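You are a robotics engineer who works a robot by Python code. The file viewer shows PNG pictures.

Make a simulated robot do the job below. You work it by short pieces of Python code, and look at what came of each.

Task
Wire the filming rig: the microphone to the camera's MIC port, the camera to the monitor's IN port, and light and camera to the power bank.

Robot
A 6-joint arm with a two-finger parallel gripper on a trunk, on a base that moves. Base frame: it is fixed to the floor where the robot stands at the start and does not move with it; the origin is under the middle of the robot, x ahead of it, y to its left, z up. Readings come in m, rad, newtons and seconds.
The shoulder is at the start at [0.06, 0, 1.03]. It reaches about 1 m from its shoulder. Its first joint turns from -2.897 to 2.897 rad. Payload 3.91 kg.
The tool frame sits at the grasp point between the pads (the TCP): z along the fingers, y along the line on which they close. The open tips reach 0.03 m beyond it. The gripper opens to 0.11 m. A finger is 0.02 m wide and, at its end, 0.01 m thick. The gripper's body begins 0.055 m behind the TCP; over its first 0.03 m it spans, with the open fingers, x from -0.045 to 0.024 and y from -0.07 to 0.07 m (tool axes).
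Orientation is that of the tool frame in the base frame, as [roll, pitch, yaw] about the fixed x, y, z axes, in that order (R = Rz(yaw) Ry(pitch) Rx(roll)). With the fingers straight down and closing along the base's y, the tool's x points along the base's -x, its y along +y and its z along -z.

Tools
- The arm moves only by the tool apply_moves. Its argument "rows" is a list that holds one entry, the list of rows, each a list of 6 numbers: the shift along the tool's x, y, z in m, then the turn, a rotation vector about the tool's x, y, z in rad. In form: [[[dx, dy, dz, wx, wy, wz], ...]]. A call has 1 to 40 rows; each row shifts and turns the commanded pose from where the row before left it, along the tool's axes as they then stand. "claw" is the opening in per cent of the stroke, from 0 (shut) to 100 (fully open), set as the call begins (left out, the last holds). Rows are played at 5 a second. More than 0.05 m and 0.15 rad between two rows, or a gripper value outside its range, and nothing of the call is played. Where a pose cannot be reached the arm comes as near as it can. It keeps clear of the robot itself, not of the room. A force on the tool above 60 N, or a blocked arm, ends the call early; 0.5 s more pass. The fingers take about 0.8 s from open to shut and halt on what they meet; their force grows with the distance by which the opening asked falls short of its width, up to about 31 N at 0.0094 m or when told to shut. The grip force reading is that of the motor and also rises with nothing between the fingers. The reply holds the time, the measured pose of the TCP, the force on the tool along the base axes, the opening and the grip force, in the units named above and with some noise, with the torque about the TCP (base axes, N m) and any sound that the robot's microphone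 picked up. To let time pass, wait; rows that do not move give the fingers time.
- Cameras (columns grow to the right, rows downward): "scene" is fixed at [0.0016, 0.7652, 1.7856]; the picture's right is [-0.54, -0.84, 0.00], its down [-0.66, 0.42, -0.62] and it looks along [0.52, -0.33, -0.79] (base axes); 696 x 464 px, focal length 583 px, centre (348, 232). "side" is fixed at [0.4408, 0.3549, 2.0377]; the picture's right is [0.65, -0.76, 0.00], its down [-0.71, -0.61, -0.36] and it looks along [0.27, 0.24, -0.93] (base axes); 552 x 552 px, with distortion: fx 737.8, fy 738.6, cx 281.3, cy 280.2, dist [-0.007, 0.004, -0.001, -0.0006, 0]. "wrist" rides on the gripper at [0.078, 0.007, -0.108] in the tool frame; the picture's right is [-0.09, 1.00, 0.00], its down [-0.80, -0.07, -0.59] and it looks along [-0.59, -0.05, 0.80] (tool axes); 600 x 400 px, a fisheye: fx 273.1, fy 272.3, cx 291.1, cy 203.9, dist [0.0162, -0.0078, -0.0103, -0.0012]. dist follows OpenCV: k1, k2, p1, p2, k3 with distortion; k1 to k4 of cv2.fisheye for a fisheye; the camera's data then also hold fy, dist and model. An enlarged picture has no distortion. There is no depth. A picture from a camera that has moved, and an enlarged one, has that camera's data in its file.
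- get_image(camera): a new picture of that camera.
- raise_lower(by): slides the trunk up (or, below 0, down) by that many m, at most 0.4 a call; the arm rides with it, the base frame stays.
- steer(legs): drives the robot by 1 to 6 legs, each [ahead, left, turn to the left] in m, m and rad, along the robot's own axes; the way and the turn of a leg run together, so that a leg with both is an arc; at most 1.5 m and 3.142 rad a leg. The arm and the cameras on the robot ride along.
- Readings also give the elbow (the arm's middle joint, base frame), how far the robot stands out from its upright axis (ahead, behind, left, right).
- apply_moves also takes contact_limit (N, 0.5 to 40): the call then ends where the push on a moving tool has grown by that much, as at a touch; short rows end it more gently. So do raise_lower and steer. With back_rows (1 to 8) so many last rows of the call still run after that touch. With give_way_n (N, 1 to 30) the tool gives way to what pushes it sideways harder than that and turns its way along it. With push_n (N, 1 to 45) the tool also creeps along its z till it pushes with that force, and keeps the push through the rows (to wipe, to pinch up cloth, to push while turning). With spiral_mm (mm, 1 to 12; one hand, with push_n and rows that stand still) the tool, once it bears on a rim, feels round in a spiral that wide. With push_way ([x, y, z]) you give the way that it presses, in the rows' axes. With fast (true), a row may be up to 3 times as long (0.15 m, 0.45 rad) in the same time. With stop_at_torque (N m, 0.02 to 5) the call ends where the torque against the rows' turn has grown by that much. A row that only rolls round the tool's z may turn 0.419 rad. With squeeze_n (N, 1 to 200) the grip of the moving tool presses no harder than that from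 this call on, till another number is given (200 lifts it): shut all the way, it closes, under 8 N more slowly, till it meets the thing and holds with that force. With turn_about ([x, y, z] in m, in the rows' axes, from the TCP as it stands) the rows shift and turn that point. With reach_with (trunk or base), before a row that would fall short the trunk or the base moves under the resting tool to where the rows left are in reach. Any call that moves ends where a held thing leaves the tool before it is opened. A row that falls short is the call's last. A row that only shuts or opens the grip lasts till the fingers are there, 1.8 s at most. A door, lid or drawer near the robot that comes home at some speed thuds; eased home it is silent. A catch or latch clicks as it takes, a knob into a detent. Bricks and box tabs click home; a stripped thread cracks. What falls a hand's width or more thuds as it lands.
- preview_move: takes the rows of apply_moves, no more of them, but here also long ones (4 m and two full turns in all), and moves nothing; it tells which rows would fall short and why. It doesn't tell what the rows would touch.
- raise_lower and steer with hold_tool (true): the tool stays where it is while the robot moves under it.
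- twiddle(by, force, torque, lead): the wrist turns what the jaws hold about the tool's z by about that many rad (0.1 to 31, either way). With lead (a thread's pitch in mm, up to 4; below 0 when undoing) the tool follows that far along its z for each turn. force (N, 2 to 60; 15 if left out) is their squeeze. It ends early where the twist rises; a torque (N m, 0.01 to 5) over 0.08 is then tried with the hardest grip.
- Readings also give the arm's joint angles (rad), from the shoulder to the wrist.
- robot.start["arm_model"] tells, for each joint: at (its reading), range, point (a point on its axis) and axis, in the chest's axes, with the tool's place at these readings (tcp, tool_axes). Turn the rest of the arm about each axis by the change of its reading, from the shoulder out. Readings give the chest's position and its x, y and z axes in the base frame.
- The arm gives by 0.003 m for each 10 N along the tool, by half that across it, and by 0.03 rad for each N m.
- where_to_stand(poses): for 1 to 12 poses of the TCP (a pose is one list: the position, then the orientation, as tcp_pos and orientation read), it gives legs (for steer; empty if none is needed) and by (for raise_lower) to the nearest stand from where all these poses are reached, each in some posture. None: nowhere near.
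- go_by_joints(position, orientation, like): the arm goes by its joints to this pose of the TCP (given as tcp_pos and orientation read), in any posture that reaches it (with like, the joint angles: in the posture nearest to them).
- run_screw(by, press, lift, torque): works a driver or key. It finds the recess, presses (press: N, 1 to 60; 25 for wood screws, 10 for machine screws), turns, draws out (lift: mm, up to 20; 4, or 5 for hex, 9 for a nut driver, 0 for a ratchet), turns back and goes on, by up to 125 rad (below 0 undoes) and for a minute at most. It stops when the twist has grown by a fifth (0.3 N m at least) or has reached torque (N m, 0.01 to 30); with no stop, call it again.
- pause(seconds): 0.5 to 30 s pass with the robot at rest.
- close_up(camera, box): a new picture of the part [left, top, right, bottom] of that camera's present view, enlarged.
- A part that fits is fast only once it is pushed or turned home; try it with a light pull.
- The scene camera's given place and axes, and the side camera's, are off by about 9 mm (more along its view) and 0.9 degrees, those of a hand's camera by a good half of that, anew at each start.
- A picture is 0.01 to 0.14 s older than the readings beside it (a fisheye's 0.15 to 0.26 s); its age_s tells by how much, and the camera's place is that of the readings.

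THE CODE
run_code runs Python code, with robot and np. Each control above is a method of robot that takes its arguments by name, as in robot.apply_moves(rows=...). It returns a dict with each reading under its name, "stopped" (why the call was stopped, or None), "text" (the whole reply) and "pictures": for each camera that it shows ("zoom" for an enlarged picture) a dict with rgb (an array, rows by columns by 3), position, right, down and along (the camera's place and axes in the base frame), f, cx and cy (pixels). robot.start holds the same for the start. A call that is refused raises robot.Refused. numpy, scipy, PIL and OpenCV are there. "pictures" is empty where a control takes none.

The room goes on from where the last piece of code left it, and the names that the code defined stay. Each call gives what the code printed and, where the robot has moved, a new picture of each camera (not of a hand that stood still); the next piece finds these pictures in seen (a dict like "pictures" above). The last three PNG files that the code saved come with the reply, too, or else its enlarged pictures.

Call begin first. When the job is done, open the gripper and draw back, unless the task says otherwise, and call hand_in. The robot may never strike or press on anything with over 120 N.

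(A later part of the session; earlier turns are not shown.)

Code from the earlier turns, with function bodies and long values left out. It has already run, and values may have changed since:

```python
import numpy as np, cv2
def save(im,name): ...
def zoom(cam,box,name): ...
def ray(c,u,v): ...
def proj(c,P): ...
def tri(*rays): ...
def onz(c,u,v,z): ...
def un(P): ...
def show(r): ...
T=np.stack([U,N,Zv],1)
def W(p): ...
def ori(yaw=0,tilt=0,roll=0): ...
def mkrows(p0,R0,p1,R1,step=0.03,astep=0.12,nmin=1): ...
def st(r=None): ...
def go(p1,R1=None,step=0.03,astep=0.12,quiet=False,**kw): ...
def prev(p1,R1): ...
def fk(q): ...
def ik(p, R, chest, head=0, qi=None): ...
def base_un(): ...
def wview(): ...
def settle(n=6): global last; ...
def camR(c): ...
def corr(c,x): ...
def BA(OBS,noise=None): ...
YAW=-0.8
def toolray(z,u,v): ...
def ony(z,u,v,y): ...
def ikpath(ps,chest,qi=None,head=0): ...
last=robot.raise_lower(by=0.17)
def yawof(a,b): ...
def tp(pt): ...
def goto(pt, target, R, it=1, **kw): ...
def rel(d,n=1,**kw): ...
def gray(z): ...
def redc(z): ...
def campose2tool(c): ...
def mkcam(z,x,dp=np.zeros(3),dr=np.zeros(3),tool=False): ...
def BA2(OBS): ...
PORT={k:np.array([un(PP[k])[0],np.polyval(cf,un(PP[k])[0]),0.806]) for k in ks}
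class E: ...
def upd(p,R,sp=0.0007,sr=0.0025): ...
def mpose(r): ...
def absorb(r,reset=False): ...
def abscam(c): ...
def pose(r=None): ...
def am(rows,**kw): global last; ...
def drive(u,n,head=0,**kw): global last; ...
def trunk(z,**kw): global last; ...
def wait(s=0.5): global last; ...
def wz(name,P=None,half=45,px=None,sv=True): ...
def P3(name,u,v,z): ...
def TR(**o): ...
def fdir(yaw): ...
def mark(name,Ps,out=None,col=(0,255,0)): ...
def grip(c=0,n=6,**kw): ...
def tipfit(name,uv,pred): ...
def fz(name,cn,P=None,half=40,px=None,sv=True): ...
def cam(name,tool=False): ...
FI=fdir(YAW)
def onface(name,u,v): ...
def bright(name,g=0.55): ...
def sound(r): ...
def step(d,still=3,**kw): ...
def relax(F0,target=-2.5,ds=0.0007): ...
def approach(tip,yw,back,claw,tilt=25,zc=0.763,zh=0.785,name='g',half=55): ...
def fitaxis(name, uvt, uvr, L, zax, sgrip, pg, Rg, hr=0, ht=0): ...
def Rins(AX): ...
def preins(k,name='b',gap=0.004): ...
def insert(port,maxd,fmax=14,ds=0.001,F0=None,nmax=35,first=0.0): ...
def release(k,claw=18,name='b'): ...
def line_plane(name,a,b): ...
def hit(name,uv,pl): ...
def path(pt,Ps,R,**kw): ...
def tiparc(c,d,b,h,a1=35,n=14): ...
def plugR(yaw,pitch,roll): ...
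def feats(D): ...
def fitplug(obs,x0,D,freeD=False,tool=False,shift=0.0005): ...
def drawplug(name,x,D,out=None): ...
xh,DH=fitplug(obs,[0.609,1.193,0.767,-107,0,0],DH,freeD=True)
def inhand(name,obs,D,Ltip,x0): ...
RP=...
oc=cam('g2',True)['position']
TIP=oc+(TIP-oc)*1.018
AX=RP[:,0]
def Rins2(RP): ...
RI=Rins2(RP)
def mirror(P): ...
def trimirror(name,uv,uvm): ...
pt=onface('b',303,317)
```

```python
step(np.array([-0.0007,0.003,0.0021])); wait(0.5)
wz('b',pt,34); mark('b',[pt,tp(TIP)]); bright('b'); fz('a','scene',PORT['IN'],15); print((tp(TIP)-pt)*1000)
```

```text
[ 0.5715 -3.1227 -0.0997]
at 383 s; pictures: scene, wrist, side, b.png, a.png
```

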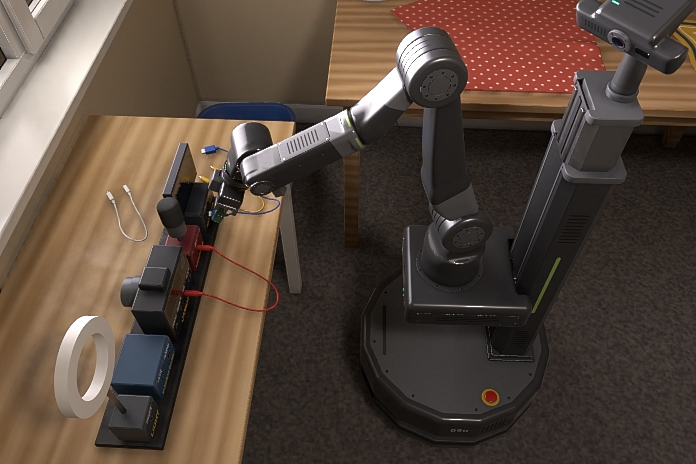

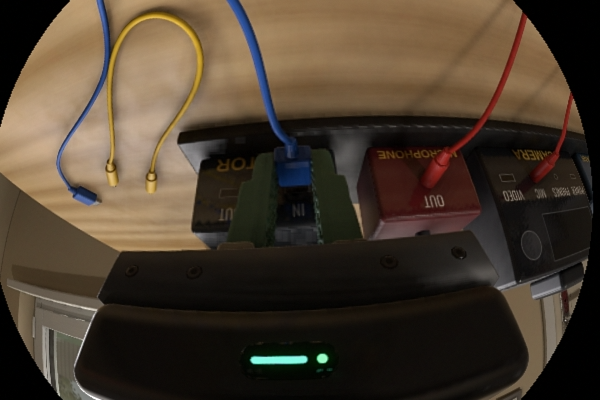

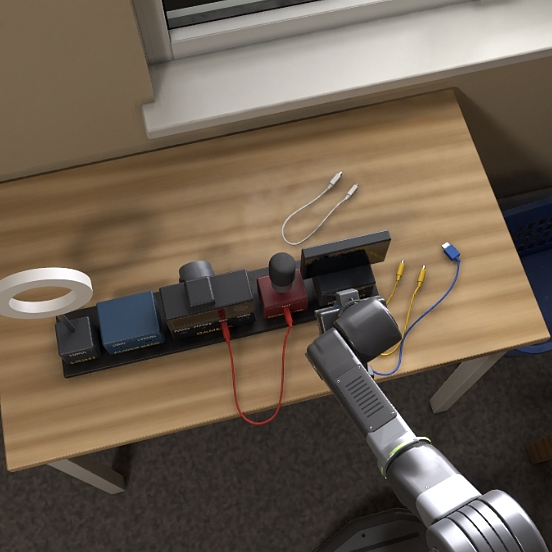

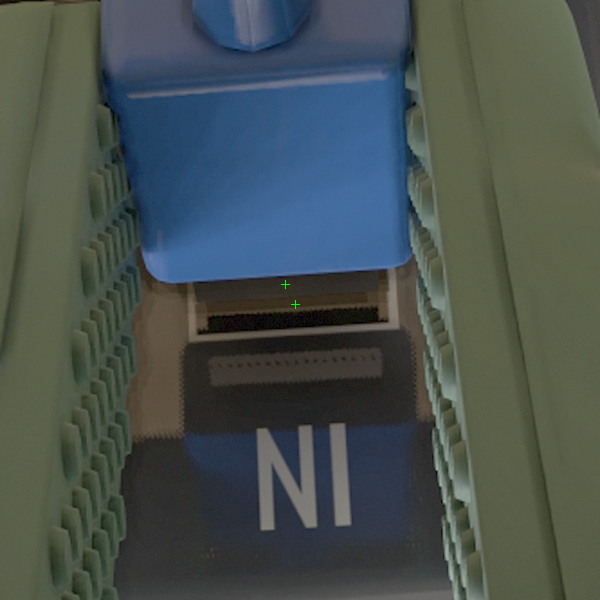

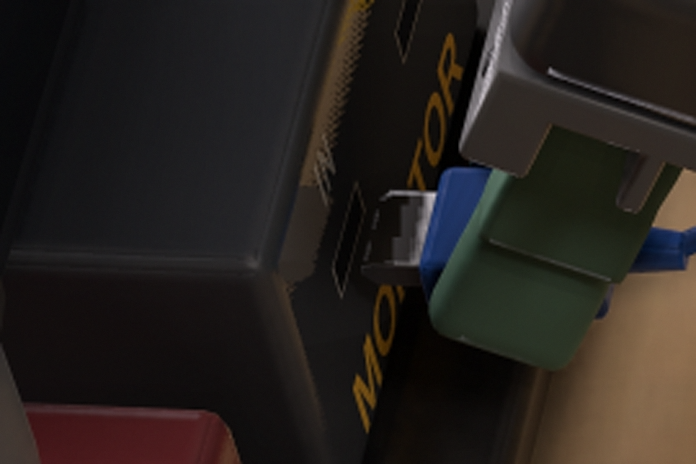

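```python
F0=insert(pt,0.014,fmax=18,first=0.001)
wz('b',pt,45); bright('b'); fz('a','scene',PORT['IN'],15);
```

```text
0 depth -0.4 lat 1.0 0.2 Fax -0.2 Fu 0.6 Fz 0.8 w 0.0188 [] 
1 depth 1.0 lat -0.0 -0.8 Fax 1.1 Fu 1.0 Fz -2.3 w 0.0188 [] 
2 depth 0.8 lat -1.3 -0.0 Fax 1.8 Fu 0.1 Fz 1.3 w 0.0188 [] 
3 depth 1.0 lat -1.0 0.1 Fax 1.5 Fu -1.5 Fz 2.0 w 0.0188 [] 
4 depth 2.7 lat 0.5 0.2 Fax 2.1 Fu -1.9 Fz -0.2 w 0.0188 [] 
5 depth 3.1 lat 0.7 0.3 Fax 5.6 Fu -0.5 Fz 0.0 w 0.0188 [] 
6 depth 3.8 lat 0.9 -0.7 Fax 6.0 Fu 1.0 Fz -0.4 w 0.0188 [] 
7 depth 3.9 lat 0.9 -0.7 Fax 7.3 Fu -0.4 Fz 0.7 w 0.0188 [] 
8 depth 3.9 lat -0.1 -0.1 Fax 8.5 Fu 0.2 Fz 0.5 w 0.0188 [] 
9 depth 4.2 lat -0.0 -0.1 Fax 9.0 Fu 0.0 Fz 2.0 w 0.0188 [] 
10 depth 5.3 lat 0.1 0.2 Fax 10.6 Fu -1.2 Fz 1.6 w 0.0188 [] 
11 depth 6.7 lat 0.0 0.4 Fax 8.2 Fu -0.1 Fz 0.6 w 0.0188 [] 
12 depth 8.2 lat 0.8 0.2 Fax 8.1 Fu -0.4 Fz -0.9 w 0.0188 ['heard: snap'] 
13 depth 8.7 lat 1.4 -0.8 Fax 8.7 Fu -0.7 Fz -1.9 w 0.0188 [] 
14 depth 8.9 lat 1.4 -0.7 Fax 9.0 Fu 0.2 Fz 0.7 w 0.0188 [] 
15 depth 9.0 lat 1.3 -0.8 Fax 12.4 Fu -2.8 Fz 0.3 w 0.0188 [] 
16 depth 8.9 lat 1.4 -0.9 Fax 14.8 Fu 0.6 Fz 0.1 w 0.0188 [] 
17 depth 9.1 lat 1.5 -0.8 Fax 16.7 Fu -0.3 Fz 0.3 w 0.0188 [] 
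   (filter reset, off by [ 0.  -4.1  0.8] [-0.85 -0.   -0.19] )
18 depth 9.0 lat 0.7 0.0 Fax 19.5 Fu 0.5 Fz -1.7 w 0.0188 []
at 405 s; pictures: scene, wrist, side, b.png, a.png
```

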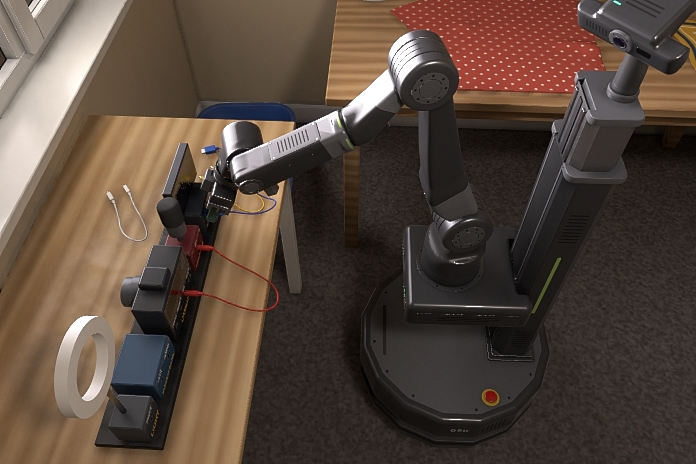

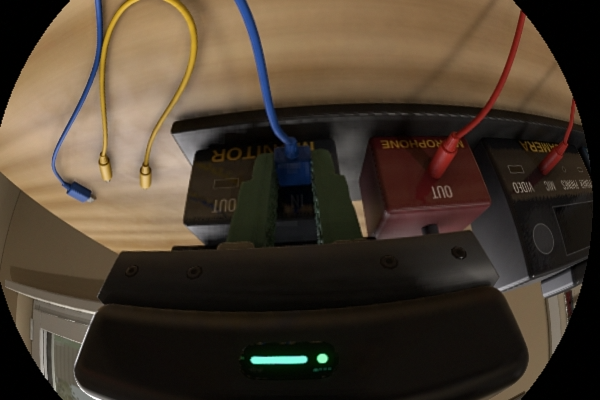

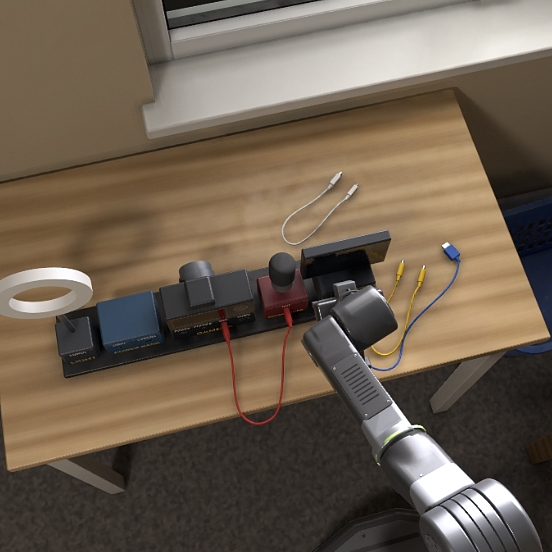

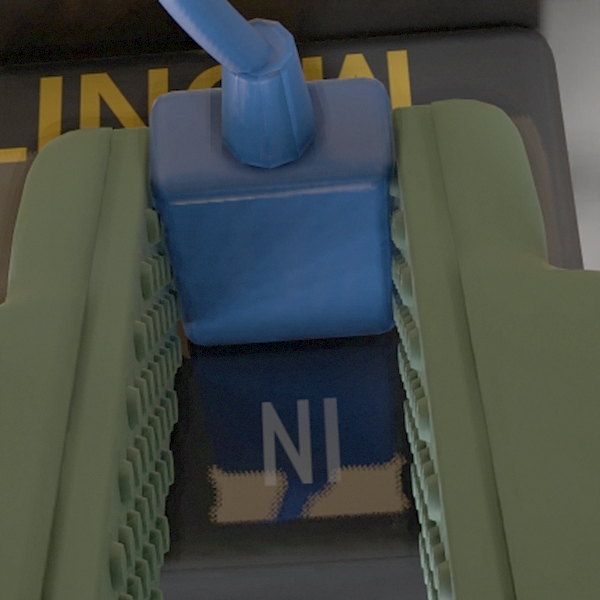

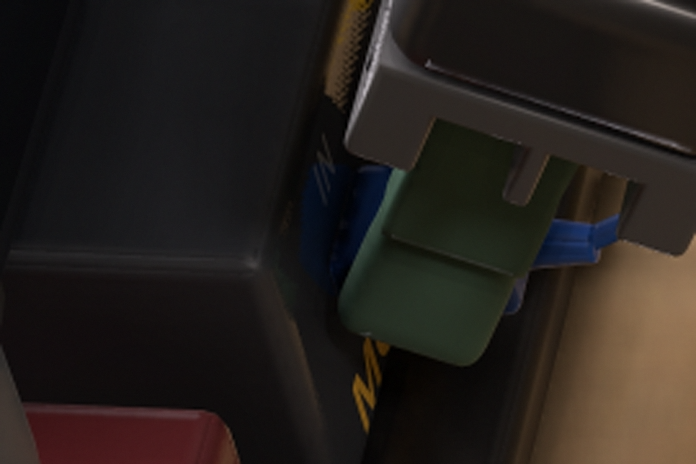

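```python
release('IN',claw=27)
cb=P3('side',451,252,0.771); print(cb)
```

```text
Fax 15.0 [ -0.3 -15.   -2.6] []
   (filter reset, off by [0.  5.  0.4] [ 0.59 -0.06  0.07] )
Fax 6.3 [ 2.1 -6.4 -1.1] []
Fax 5.2 [-0.1 -5.2 -0.8] []
Fax 2.8 [-0.3 -2.8 -2.6] []
   (filter reset, off by [-0.2  3.6 -1.8] [0.46 0.1  0.05] )
Fax 2.5 [ 0.1 -2.5 -1.2] []
Fax 0.1 [-0.  -0.1 -0.6] []
Fax -3.7 [ 0.1  3.7 -2.3] []
t 416.6 tcp [0.3658 0.9383 0.8311] F [-0.1  0.  -0.4] Tq [-0.02  0.01  0.03] w 0.0297 ff 0.0 stop None
t 418.0 tcp [0.3648 0.9233 0.8617] F [ 0.2 -0.1  0. ] Tq [0.03 0.03 0.  ] w 0.0297 ff 0.1 stop None
t 419.0 tcp [0.3639 0.8973 0.8918] F [-0.2 -0.   0.1] Tq [-0.02 -0.    0.  ] w 0.0297 ff 0.0 stop None
[0.6056 1.008  0.771 ]
at 420 s; pictures: scene, wrist, side, b.png, c.png
```

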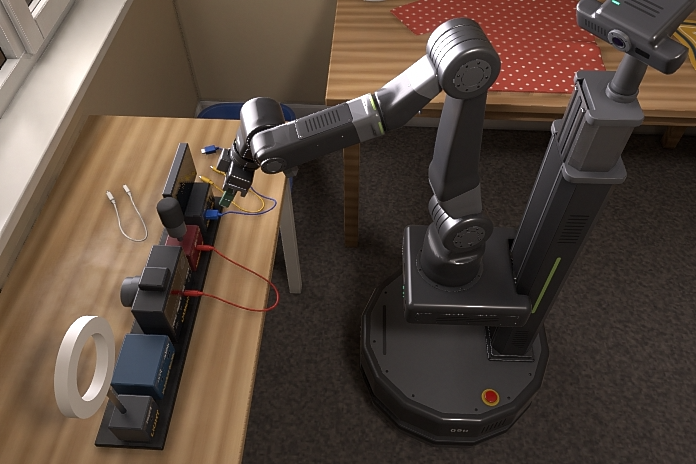

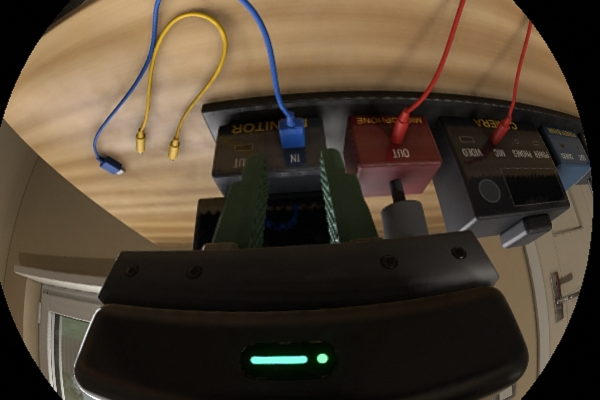

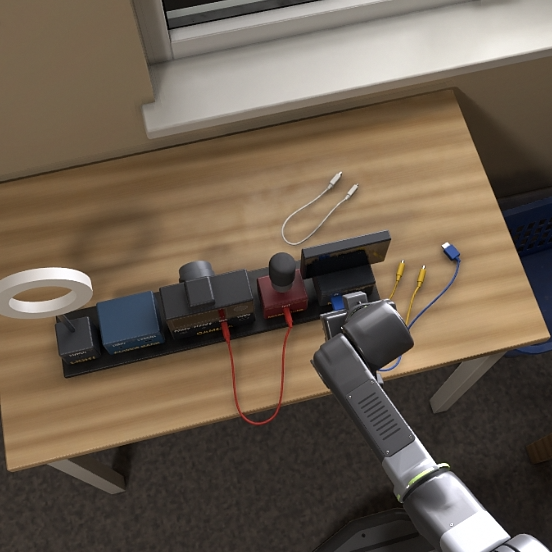

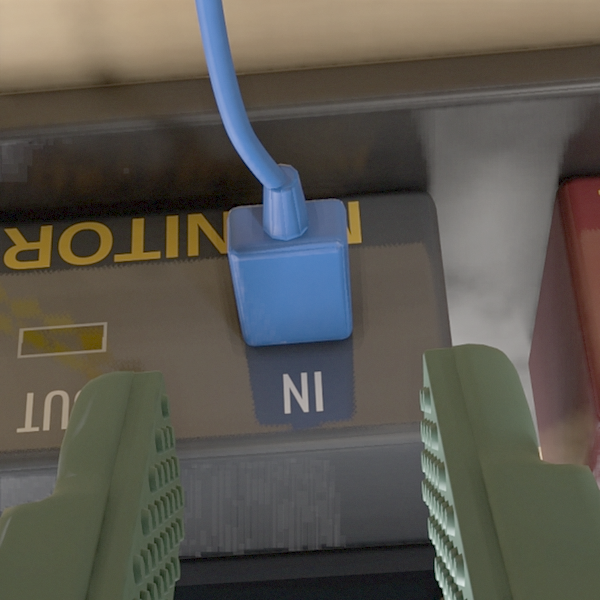

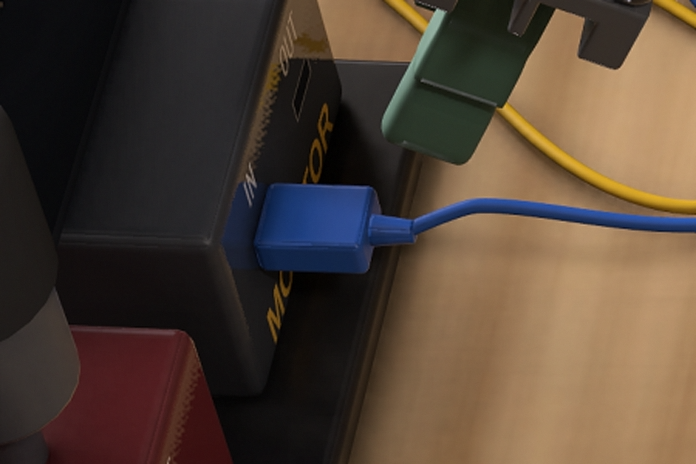

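```python
go([0.60,0.93,0.92],ori(15,10))
yw=35
go(cb+fdir(yw)*0.025+[0,0,0.085],ori(yw,0),claw=30); wait(); wz('h1',cb,40)
go(cb+fdir(yw)*0.005+[0,0,0.05],ori(yw,25)); wait(); wz('h2',cb,45); print(last['joint angles'])
fz('h0','side',cb,14);
```

```text
t 422.5 tcp [0.6007 0.9295 0.9207] F [-0.6  0.2  0.9] Tq [-0.01 -0.01  0.  ] w 0.0297 ff 0.1 stop None
   err [ 0.6865 -0.541   0.6548] [-0.   -0.01  0.  ]
t 423.9 tcp [0.5911 1.029  0.8565] F [0.  0.1 0. ] Tq [-0.   -0.01 -0.01] w 0.0327 ff 0.0 stop None
   err [-0.2074  0.5108  0.5096] [-0.05  0.01 -0.02]
t 425.6 tcp [0.6024 1.0122 0.8209] F [ 0.2 -0.3 -0.2] Tq [ 0.02  0.01 -0.03] w 0.0327 ff 0.1 stop None
   err [-0.3623  0.0971 -0.0741] [ 0.01 -0.04 -0.01]
[0.332, 0.716, 0.0, 1.007, 0.37, 1.173, -1.038]
at 426 s; pictures: scene, wrist, side, h1.png, h2.png, h0.png
```

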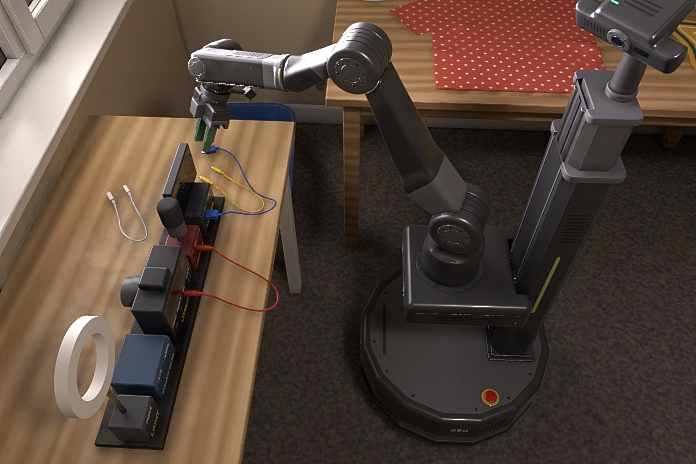

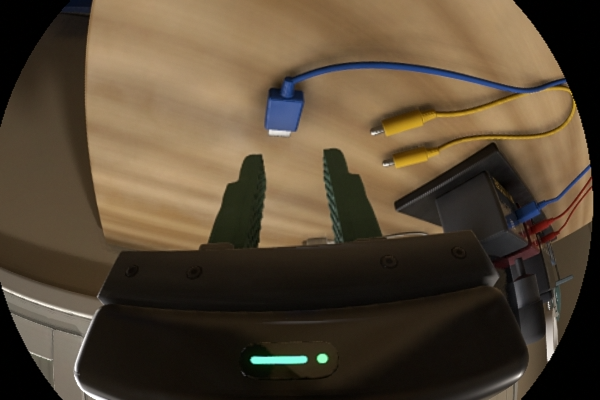

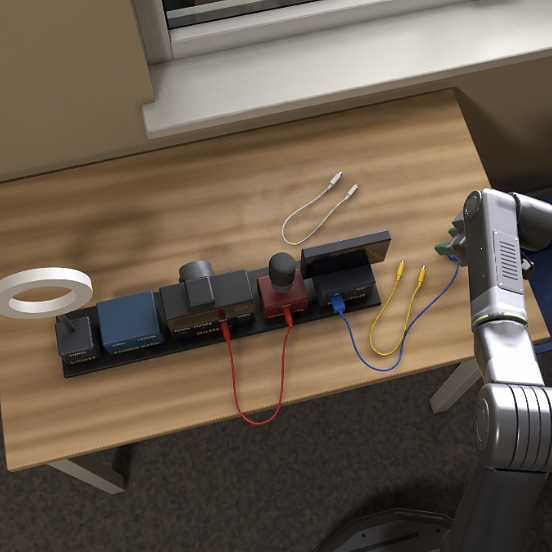

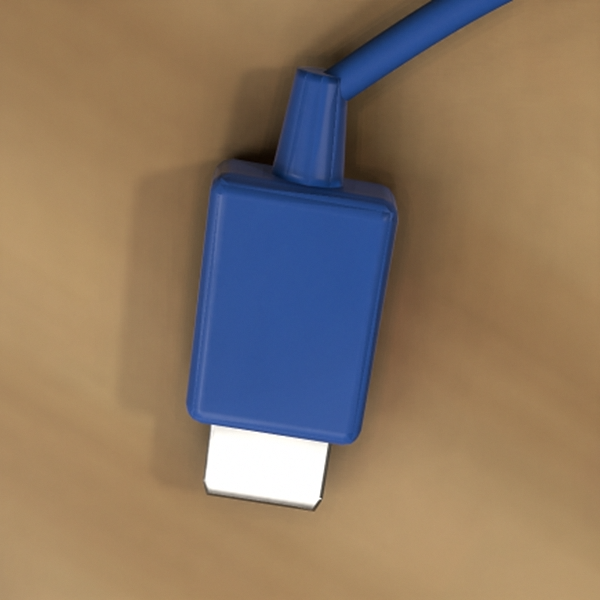

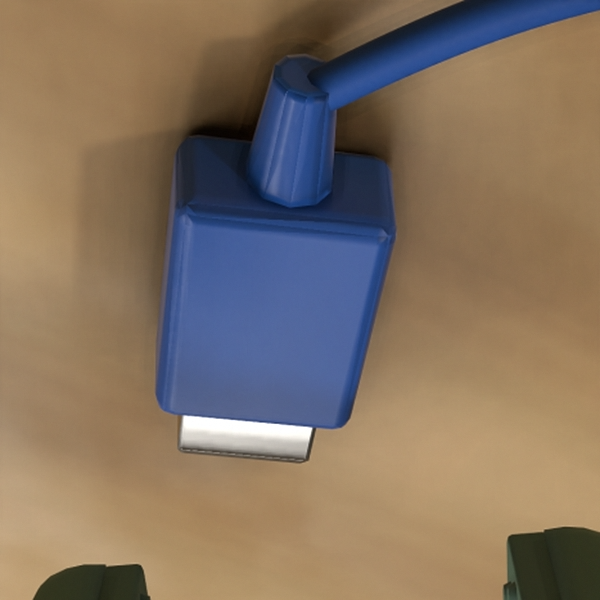

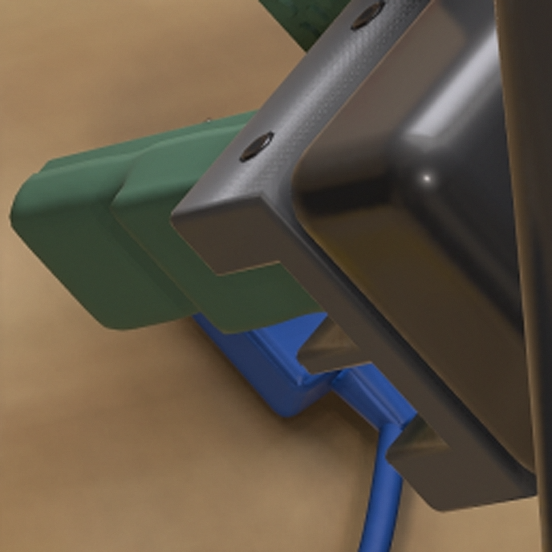

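```python
obs={'h1':dict(FR=(187,419),FL=(356,447),BL=(397,211),BR=(213,178),MR=(205,483),ML=(321,501),RE=(318,74)),
'h2':dict(FR=(159,412),FL=(348,430),BL=(394,234),BR=(178,208),MR=(180,447),ML=(308,458),RE=(301,77),bR=(180,135),bL=(388,158))}
xh,_=fitplug(obs,[0.597,1.02,0.766,23,0,0],DH)
yw=xh[3]; front=xh[:3].copy()
approach(front,yw,0.0215,28,zc=0.7633,zh=0.782)
grip(0); wait(); pg,Rg=pose()
rel([0,0,0.03],6); wait(); wz('g2',px=(293,165),half=40); bright('g2',0.7)
```

```text
pos [0.6032 1.0203 0.768 ] ypr [21.8 -1.4  0.5] sd [0.2 0.4 0.6] dims [25.7 19.7  9.5  7.2 13.6  4.5  9.9] rms 0.83
t 427.1 tcp [0.6126 0.9973 0.8101] F [-0.4 -0.  -0.2] Tq [ 0.03  0.01 -0.03] w 0.0307 ff 0.1 stop None
   pt err mm [ 0.14 -0.07 -0.18] rot [ 0.01 -0.01  0.02]
t 428.2 tcp [0.6122 0.9976 0.7965] F [-1.5 -0.1 -0.8] Tq [-0.01  0.03  0.01] w 0.0307 ff 0.0 stop None
   pt err mm [-0.25  0.26 -0.05] rot [ 0.01 -0.01  0.03]
t 429.1 tcp [0.6122 0.9972 0.7915] F [-0.5 -0.3  0.8] Tq [ 0.01 -0.   -0.03] w 0.0307 ff 0.1 stop None
   pt err mm [-0.23 -0.15 -0.03] rot [ 0.01 -0.01  0.03]
t 431.3 tcp [0.6119 0.9969 0.7914] F [ 0.1 -0.1  0.1] Tq [ 0.02 -0.02  0.  ] w 0.0191 ff 31.1 stop None
t 433.5 tcp [0.612  0.9969 0.8214] F [ 0.7 -0.1  0.1] Tq [ 0.01 -0.03  0.  ] w 0.019 ff 30.5 stop None
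at 434 s; pictures: scene, wrist, side, g.png, g2.png
```

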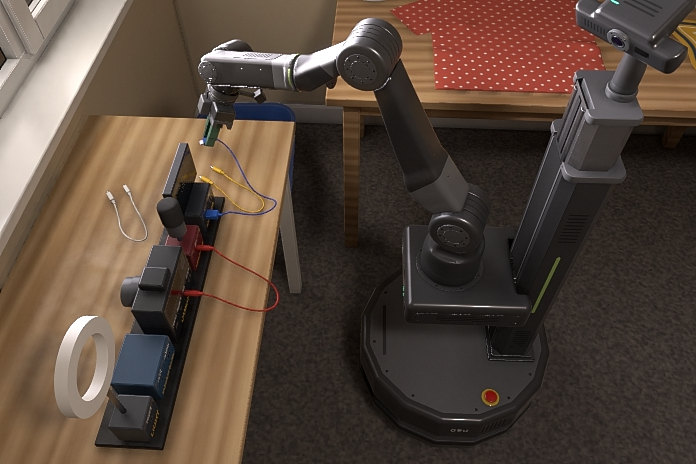

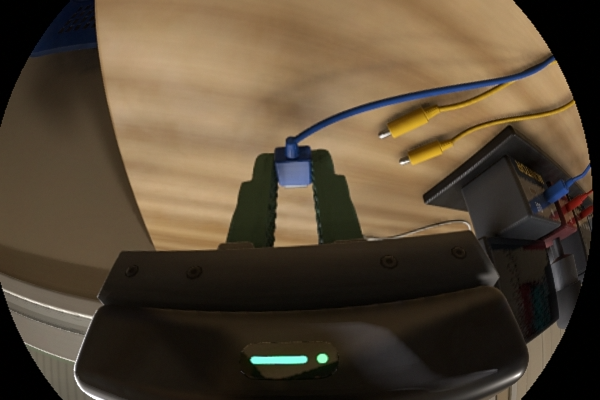

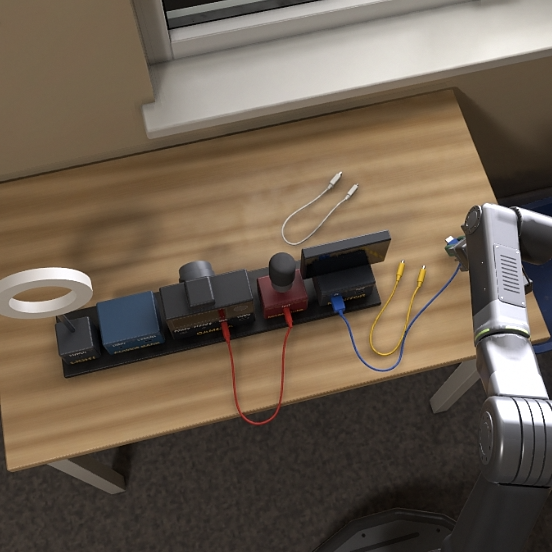

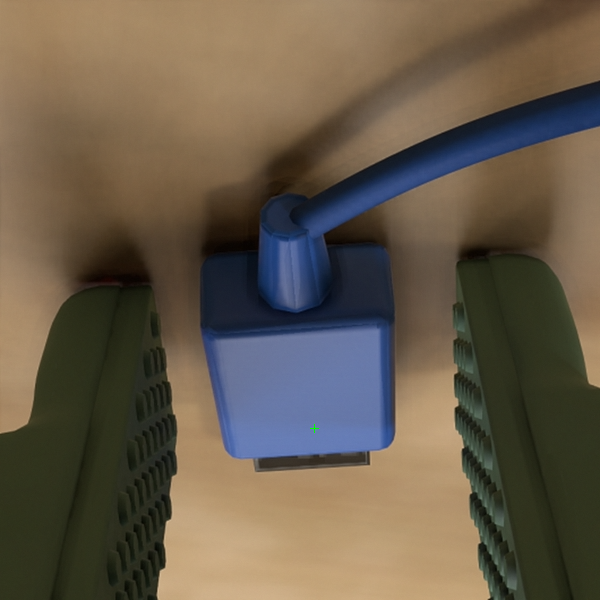

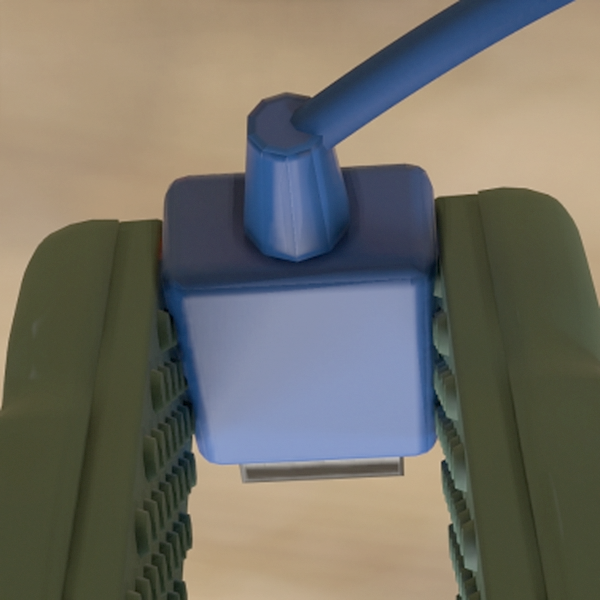

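```python
p,R=pose(); 
TIP,RP=inhand('g2',dict(FR=(198,463),FL=(436,450),BL=(433,265),BR=(166,286),bR=(165,179),bL=(430,163),MR=(243,482),ML=(403,474),RE=(286,123)),DH,0.009,xh+[0,0,0.03,0,0,0])
TIP=oc+(TIP-oc)*1.018; print(TIP,RP[:,0]); RI=Rins2(RP)
goto(TIP,[0.57,0.93,0.87],RI,step=0.01)
goto(TIP,[0.37,0.91,0.93],RI,step=0.01); wait(0.5)
fz('a','scene',[0.33,0.85,0.82],70)
goto(TIP,[0.20,0.925,0.88],RI,step=0.01); wait(0.5)
```

```text
pos [0.6037 1.0173 0.7984] ypr [21.5 -1.6  0.8] sd [0.2 0.3 0.4] dims [25.7 19.7  9.5  7.2 13.6  4.5  9.9] rms 0.87
front at grasp [0.6037 1.0175 0.7684]
[-0.02   -0.0002  0.0368] [-0.8944 -0.0081  0.4471]
t 437.2 tcp [0.5688 0.8959 0.8938] F [-0.9 -0.6 -0.4] Tq [-0.02 -0.    0.02] w 0.019 ff 31.4 stop None
   pt err mm [-0.46  0.31 -0.18] rot [-0.01 -0.03 -0.  ]
t 442.3 tcp [0.3693 0.8759 0.9535] F [-0.2 -1.  -0.1] Tq [-0.01  0.01  0.01] w 0.019 ff 31.0 stop None
   pt err mm [ 0.06  0.29 -0.42] rot [-0.    0.   -0.02]
t 446.9 tcp [0.1994 0.8904 0.9033] F [-1.2  0.4 -0.2] Tq [-0.01 -0.01  0.  ] w 0.019 ff 30.9 stop None
   pt err mm [ 0.08 -0.2  -0.66] rot [-0.01  0.   -0.01]
at 447 s; pictures: scene, wrist, side, g2.png, a.png
```

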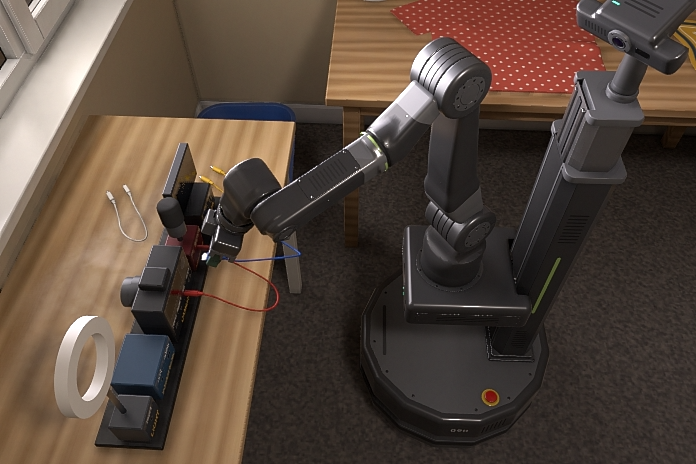

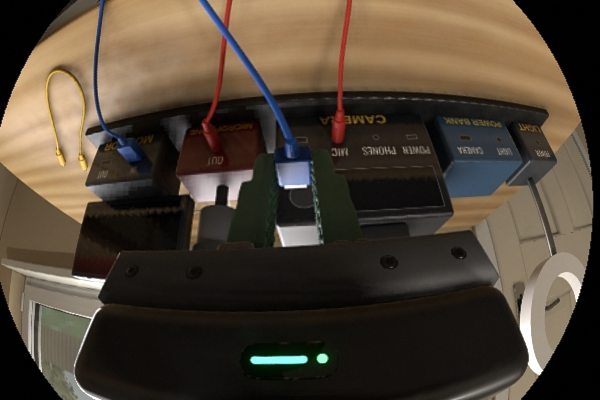

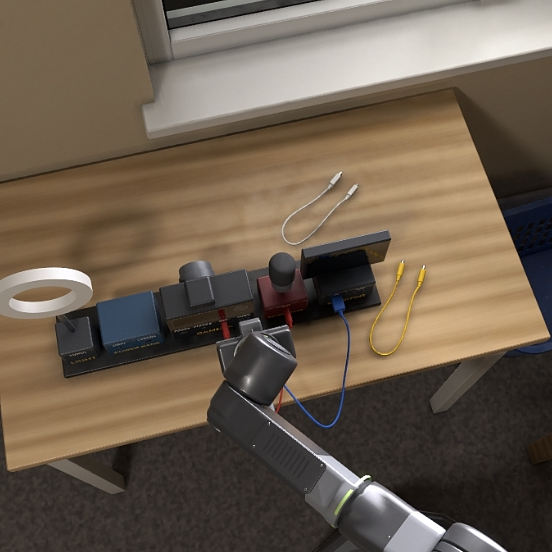

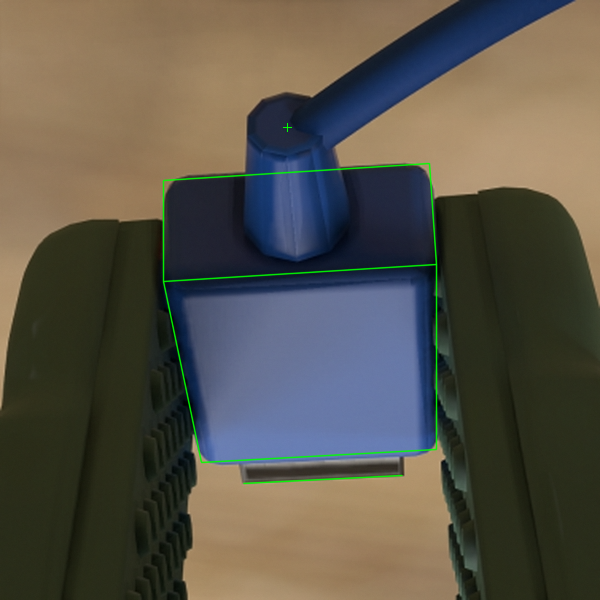

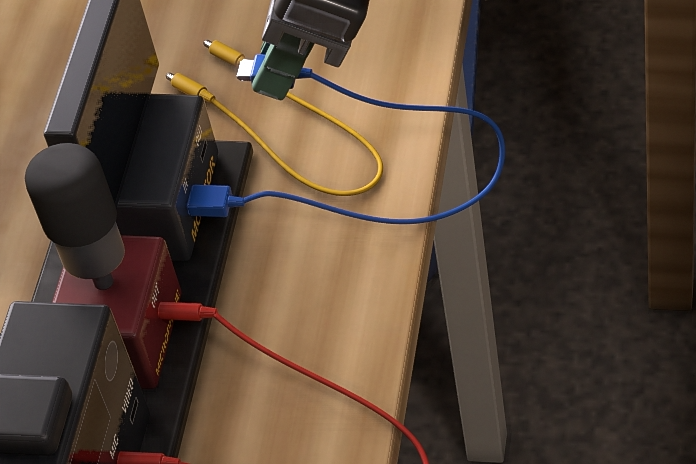

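```python
preins('VID',gap=0.005); fz('a','scene',PORT['VID'],15);
```

```text
t 449.2 tcp [0.1964 0.9061 0.8294] F [0.1 0.2 0.1] Tq [ 0.03  0.02 -0.01] w 0.019 ff 30.3 stop None
   pt err mm [-1.1   0.22 -0.52] rot [-0.    0.01 -0.01]
t 450.5 tcp [0.1981 0.9259 0.8299] F [0.  0.9 0.2] Tq [-0.02 -0.03 -0.01] w 0.019 ff 30.9 stop None
   pt err mm [ 0.36  0.01 -0.07] rot [-0.01  0.01 -0.01]
at 451 s; pictures: scene, wrist, side, b.png, a.png
```

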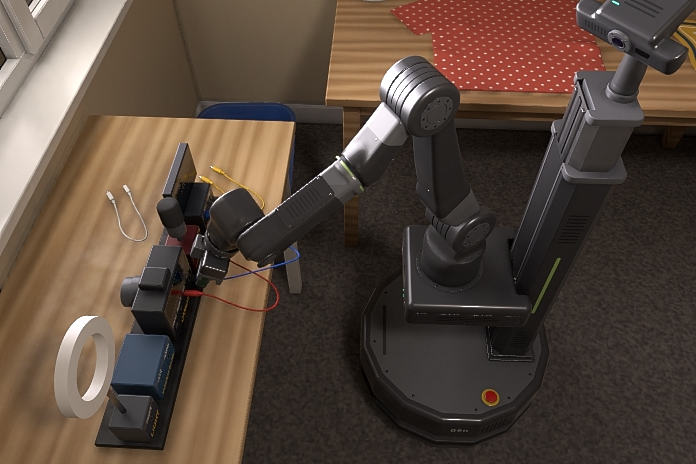

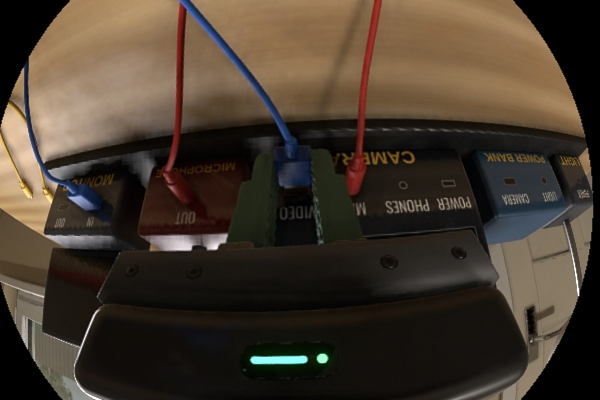

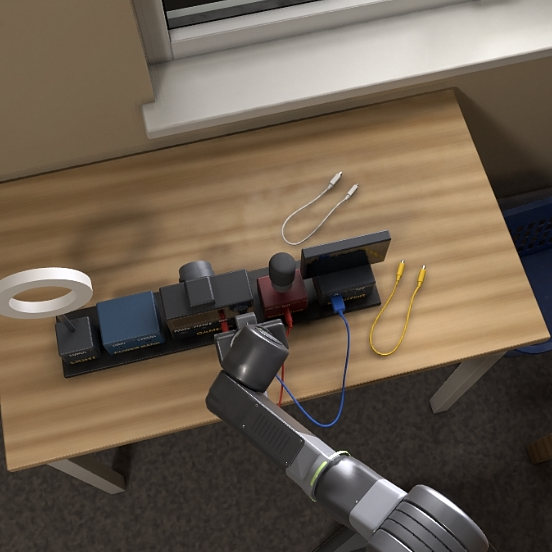

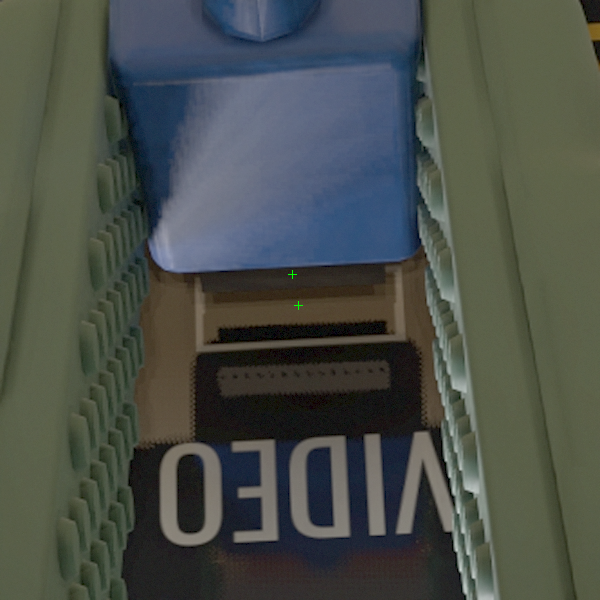

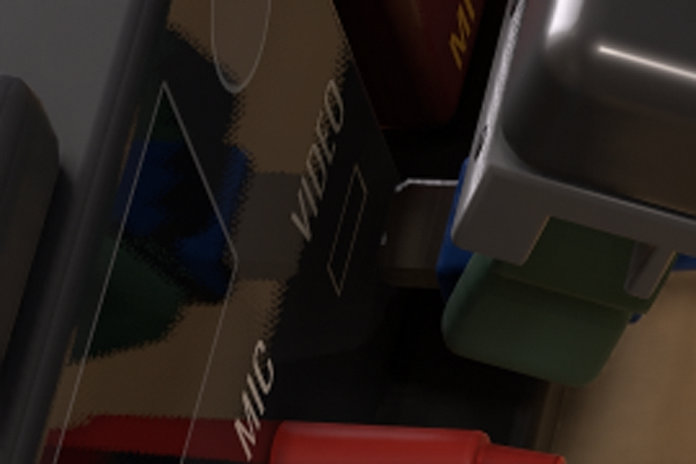

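```python
pt=onface('b',299.5,307); step(np.array([0,0.001,0.0003]))
F0=insert(pt,0.014,fmax=18,first=0.001)
wz('b',pt,45); bright('b'); fz('a','scene',PORT['VID'],15);
```

```text
0 depth -1.6 lat 0.2 -0.3 Fax 0.4 Fu -0.5 Fz -0.3 w 0.019 [] 
1 depth -1.3 lat -0.4 0.6 Fax 1.0 Fu -0.0 Fz 0.0 w 0.019 [] 
2 depth 0.3 lat -0.1 -1.5 Fax 0.3 Fu -0.4 Fz -0.1 w 0.019 [] 
3 depth 1.9 lat 0.2 -0.6 Fax 2.1 Fu -1.3 Fz 0.1 w 0.019 [] 
4 depth 2.1 lat 0.0 0.6 Fax 3.1 Fu -1.0 Fz -0.9 w 0.019 [] 
5 depth 2.7 lat 0.1 0.6 Fax 3.0 Fu -1.5 Fz -0.3 w 0.019 [] 
6 depth 4.5 lat 0.4 0.2 Fax 6.0 Fu -2.7 Fz 1.2 w 0.019 [] 
7 depth 4.9 lat 0.4 0.2 Fax 6.2 Fu -0.8 Fz 1.3 w 0.019 [] 
8 depth 4.9 lat 0.4 0.2 Fax 6.5 Fu -1.8 Fz 0.8 w 0.019 [] 
9 depth 5.6 lat 0.0 -1.0 Fax 8.0 Fu -2.8 Fz 0.8 w 0.019 [] 
10 depth 5.9 lat -0.1 -1.0 Fax 9.2 Fu -1.1 Fz -1.0 w 0.019 [] 
11 depth 6.8 lat -0.3 -0.9 Fax 7.5 Fu -1.2 Fz -1.2 w 0.019 [] 
12 depth 8.2 lat 0.2 0.2 Fax 8.7 Fu -0.4 Fz -0.7 w 0.019 [] 
13 depth 8.3 lat 0.2 0.2 Fax 9.0 Fu -1.3 Fz -1.6 w 0.019 [] 
14 depth 7.5 lat -0.1 -0.0 Fax 7.4 Fu 1.1 Fz 0.6 w 0.019 ['heard: snap'] 
15 depth 9.4 lat -1.4 -0.6 Fax 10.2 Fu 1.6 Fz -0.8 w 0.019 [] 
16 depth 9.5 lat -1.3 -0.6 Fax 12.9 Fu 2.1 Fz -0.8 w 0.019 [] 
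17 depth 9.5 lat -1.4 -0.6 Fax 15.4 Fu -0.4 Fz -0.4 w 0.019 [] 
18 depth 9.5 lat -1.4 -0.6 Fax 15.7 Fu -0.7 Fz -1.2 w 0.019 [] 
   (filter reset, off by [-1.1 -4.6  0.1] [-0.69 -0.05 -0.16] )
19 depth 9.6 lat -1.4 -0.6 Fax 20.1 Fu -0.6 Fz -0.1 w 0.019 []
at 475 s; pictures: scene, wrist, side, b.png, a.png
```

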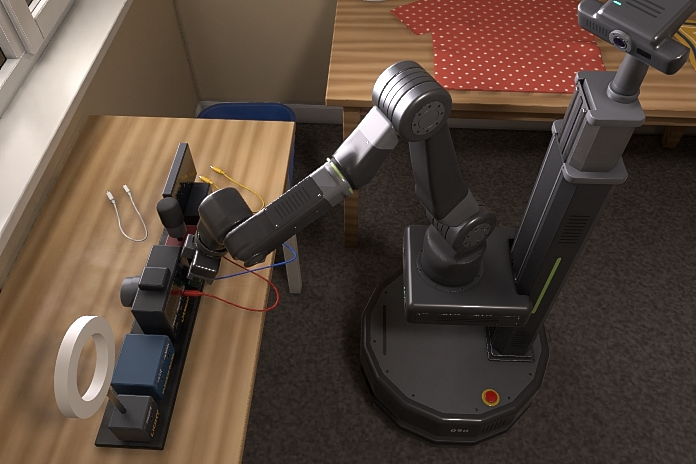

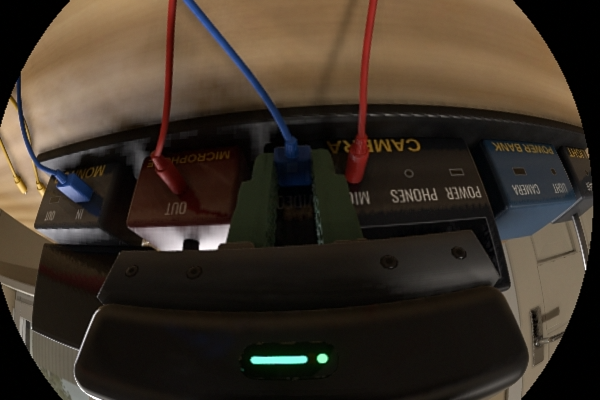

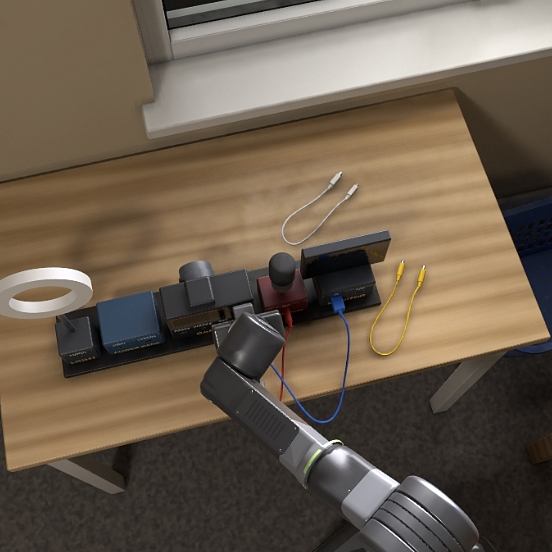

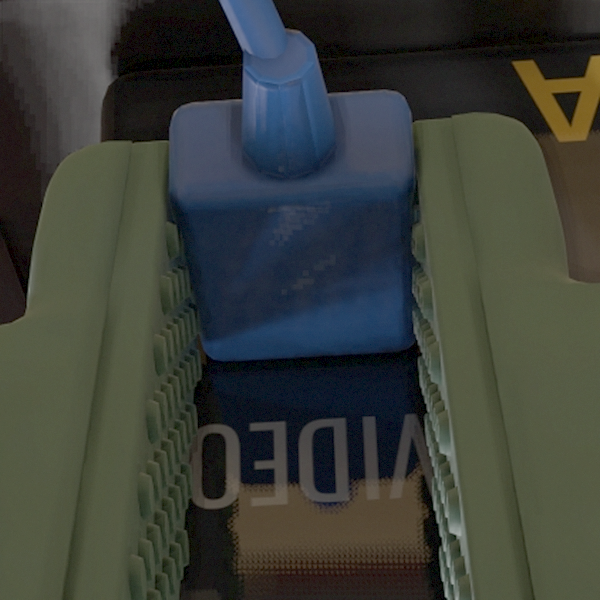

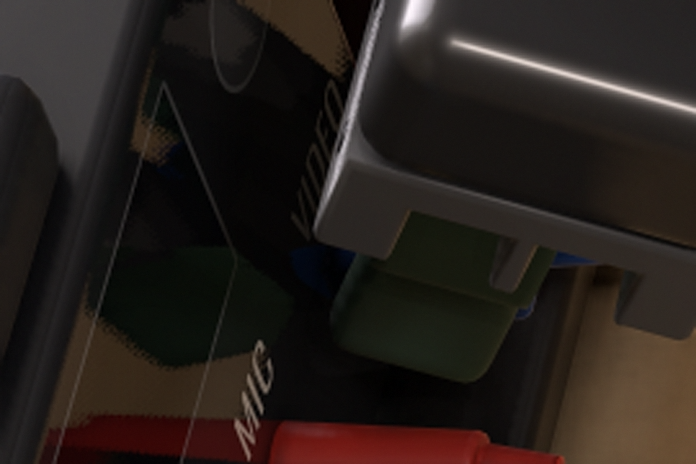

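```python
release('VID',claw=25)
go([0.25,0.89,0.93],ori(0,20))
go([0.55,0.93,0.93],ori(-28,0),claw=24)
go([0.555,0.985,0.87],ori(-28,0)); wait()
wz('y1',[0.52,0.985,0.766],50)
```

```text
Fax 13.3 [  0.  -13.3   0.8] []
   (filter reset, off by [-0.7  4.5 -1. ] [ 0.57 -0.04  0.12] )
Fax 5.1 [-0.9 -5.1 -0.4] []
Fax 4.7 [ 0.9 -4.7  0.2] []
Fax 2.4 [ 0.5 -2.5  1.4] []
Fax -0.6 [-1.3  0.7  2.6] []
Fax -1.2 [-2.1  1.2  2.4] []
Fax -2.5 [-0.2  2.5  2.8] []
t 486.2 tcp [0.1968 0.9387 0.8295] F [-0.3  0.4  0.1] Tq [ 0.02 -0.02  0.  ] w 0.0279 ff 0.2 stop None
t 487.6 tcp [0.1973 0.924  0.8598] F [0. 0. 0.] Tq [-0.   -0.03 -0.01] w 0.0279 ff 0.0 stop None
t 488.6 tcp [0.1975 0.899  0.8897] F [-0.1  0.5 -0.6] Tq [-0.   -0.01  0.  ] w 0.0279 ff 0.0 stop None
t 490.1 tcp [0.2495 0.8898 0.9303] F [-0.7  0.5 -0.6] Tq [0.   0.03 0.01] w 0.0279 ff 0.0 stop None
   err [-0.4576 -0.2051  0.3073] [-0.    0.06  0.02]
t 492.7 tcp [0.5504 0.9315 0.9311] F [-0.2 -0.4 -0.2] Tq [ 0.03 -0.02  0.01] w 0.0271 ff 0.2 stop None
   err [0.4218 1.5027 1.1419] [-0.02 -0.02 -0.  ]
t 493.8 tcp [0.5552 0.9858 0.8709] F [-0.4 -0.6  0. ] Tq [-0.01  0.01  0.01] w 0.0271 ff 0.1 stop None
   err [0.1998 0.7707 0.8585] [-0.03  0.    0.03]
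at 494 s; pictures: scene, wrist, side, b.png, c.png, y1.png
```

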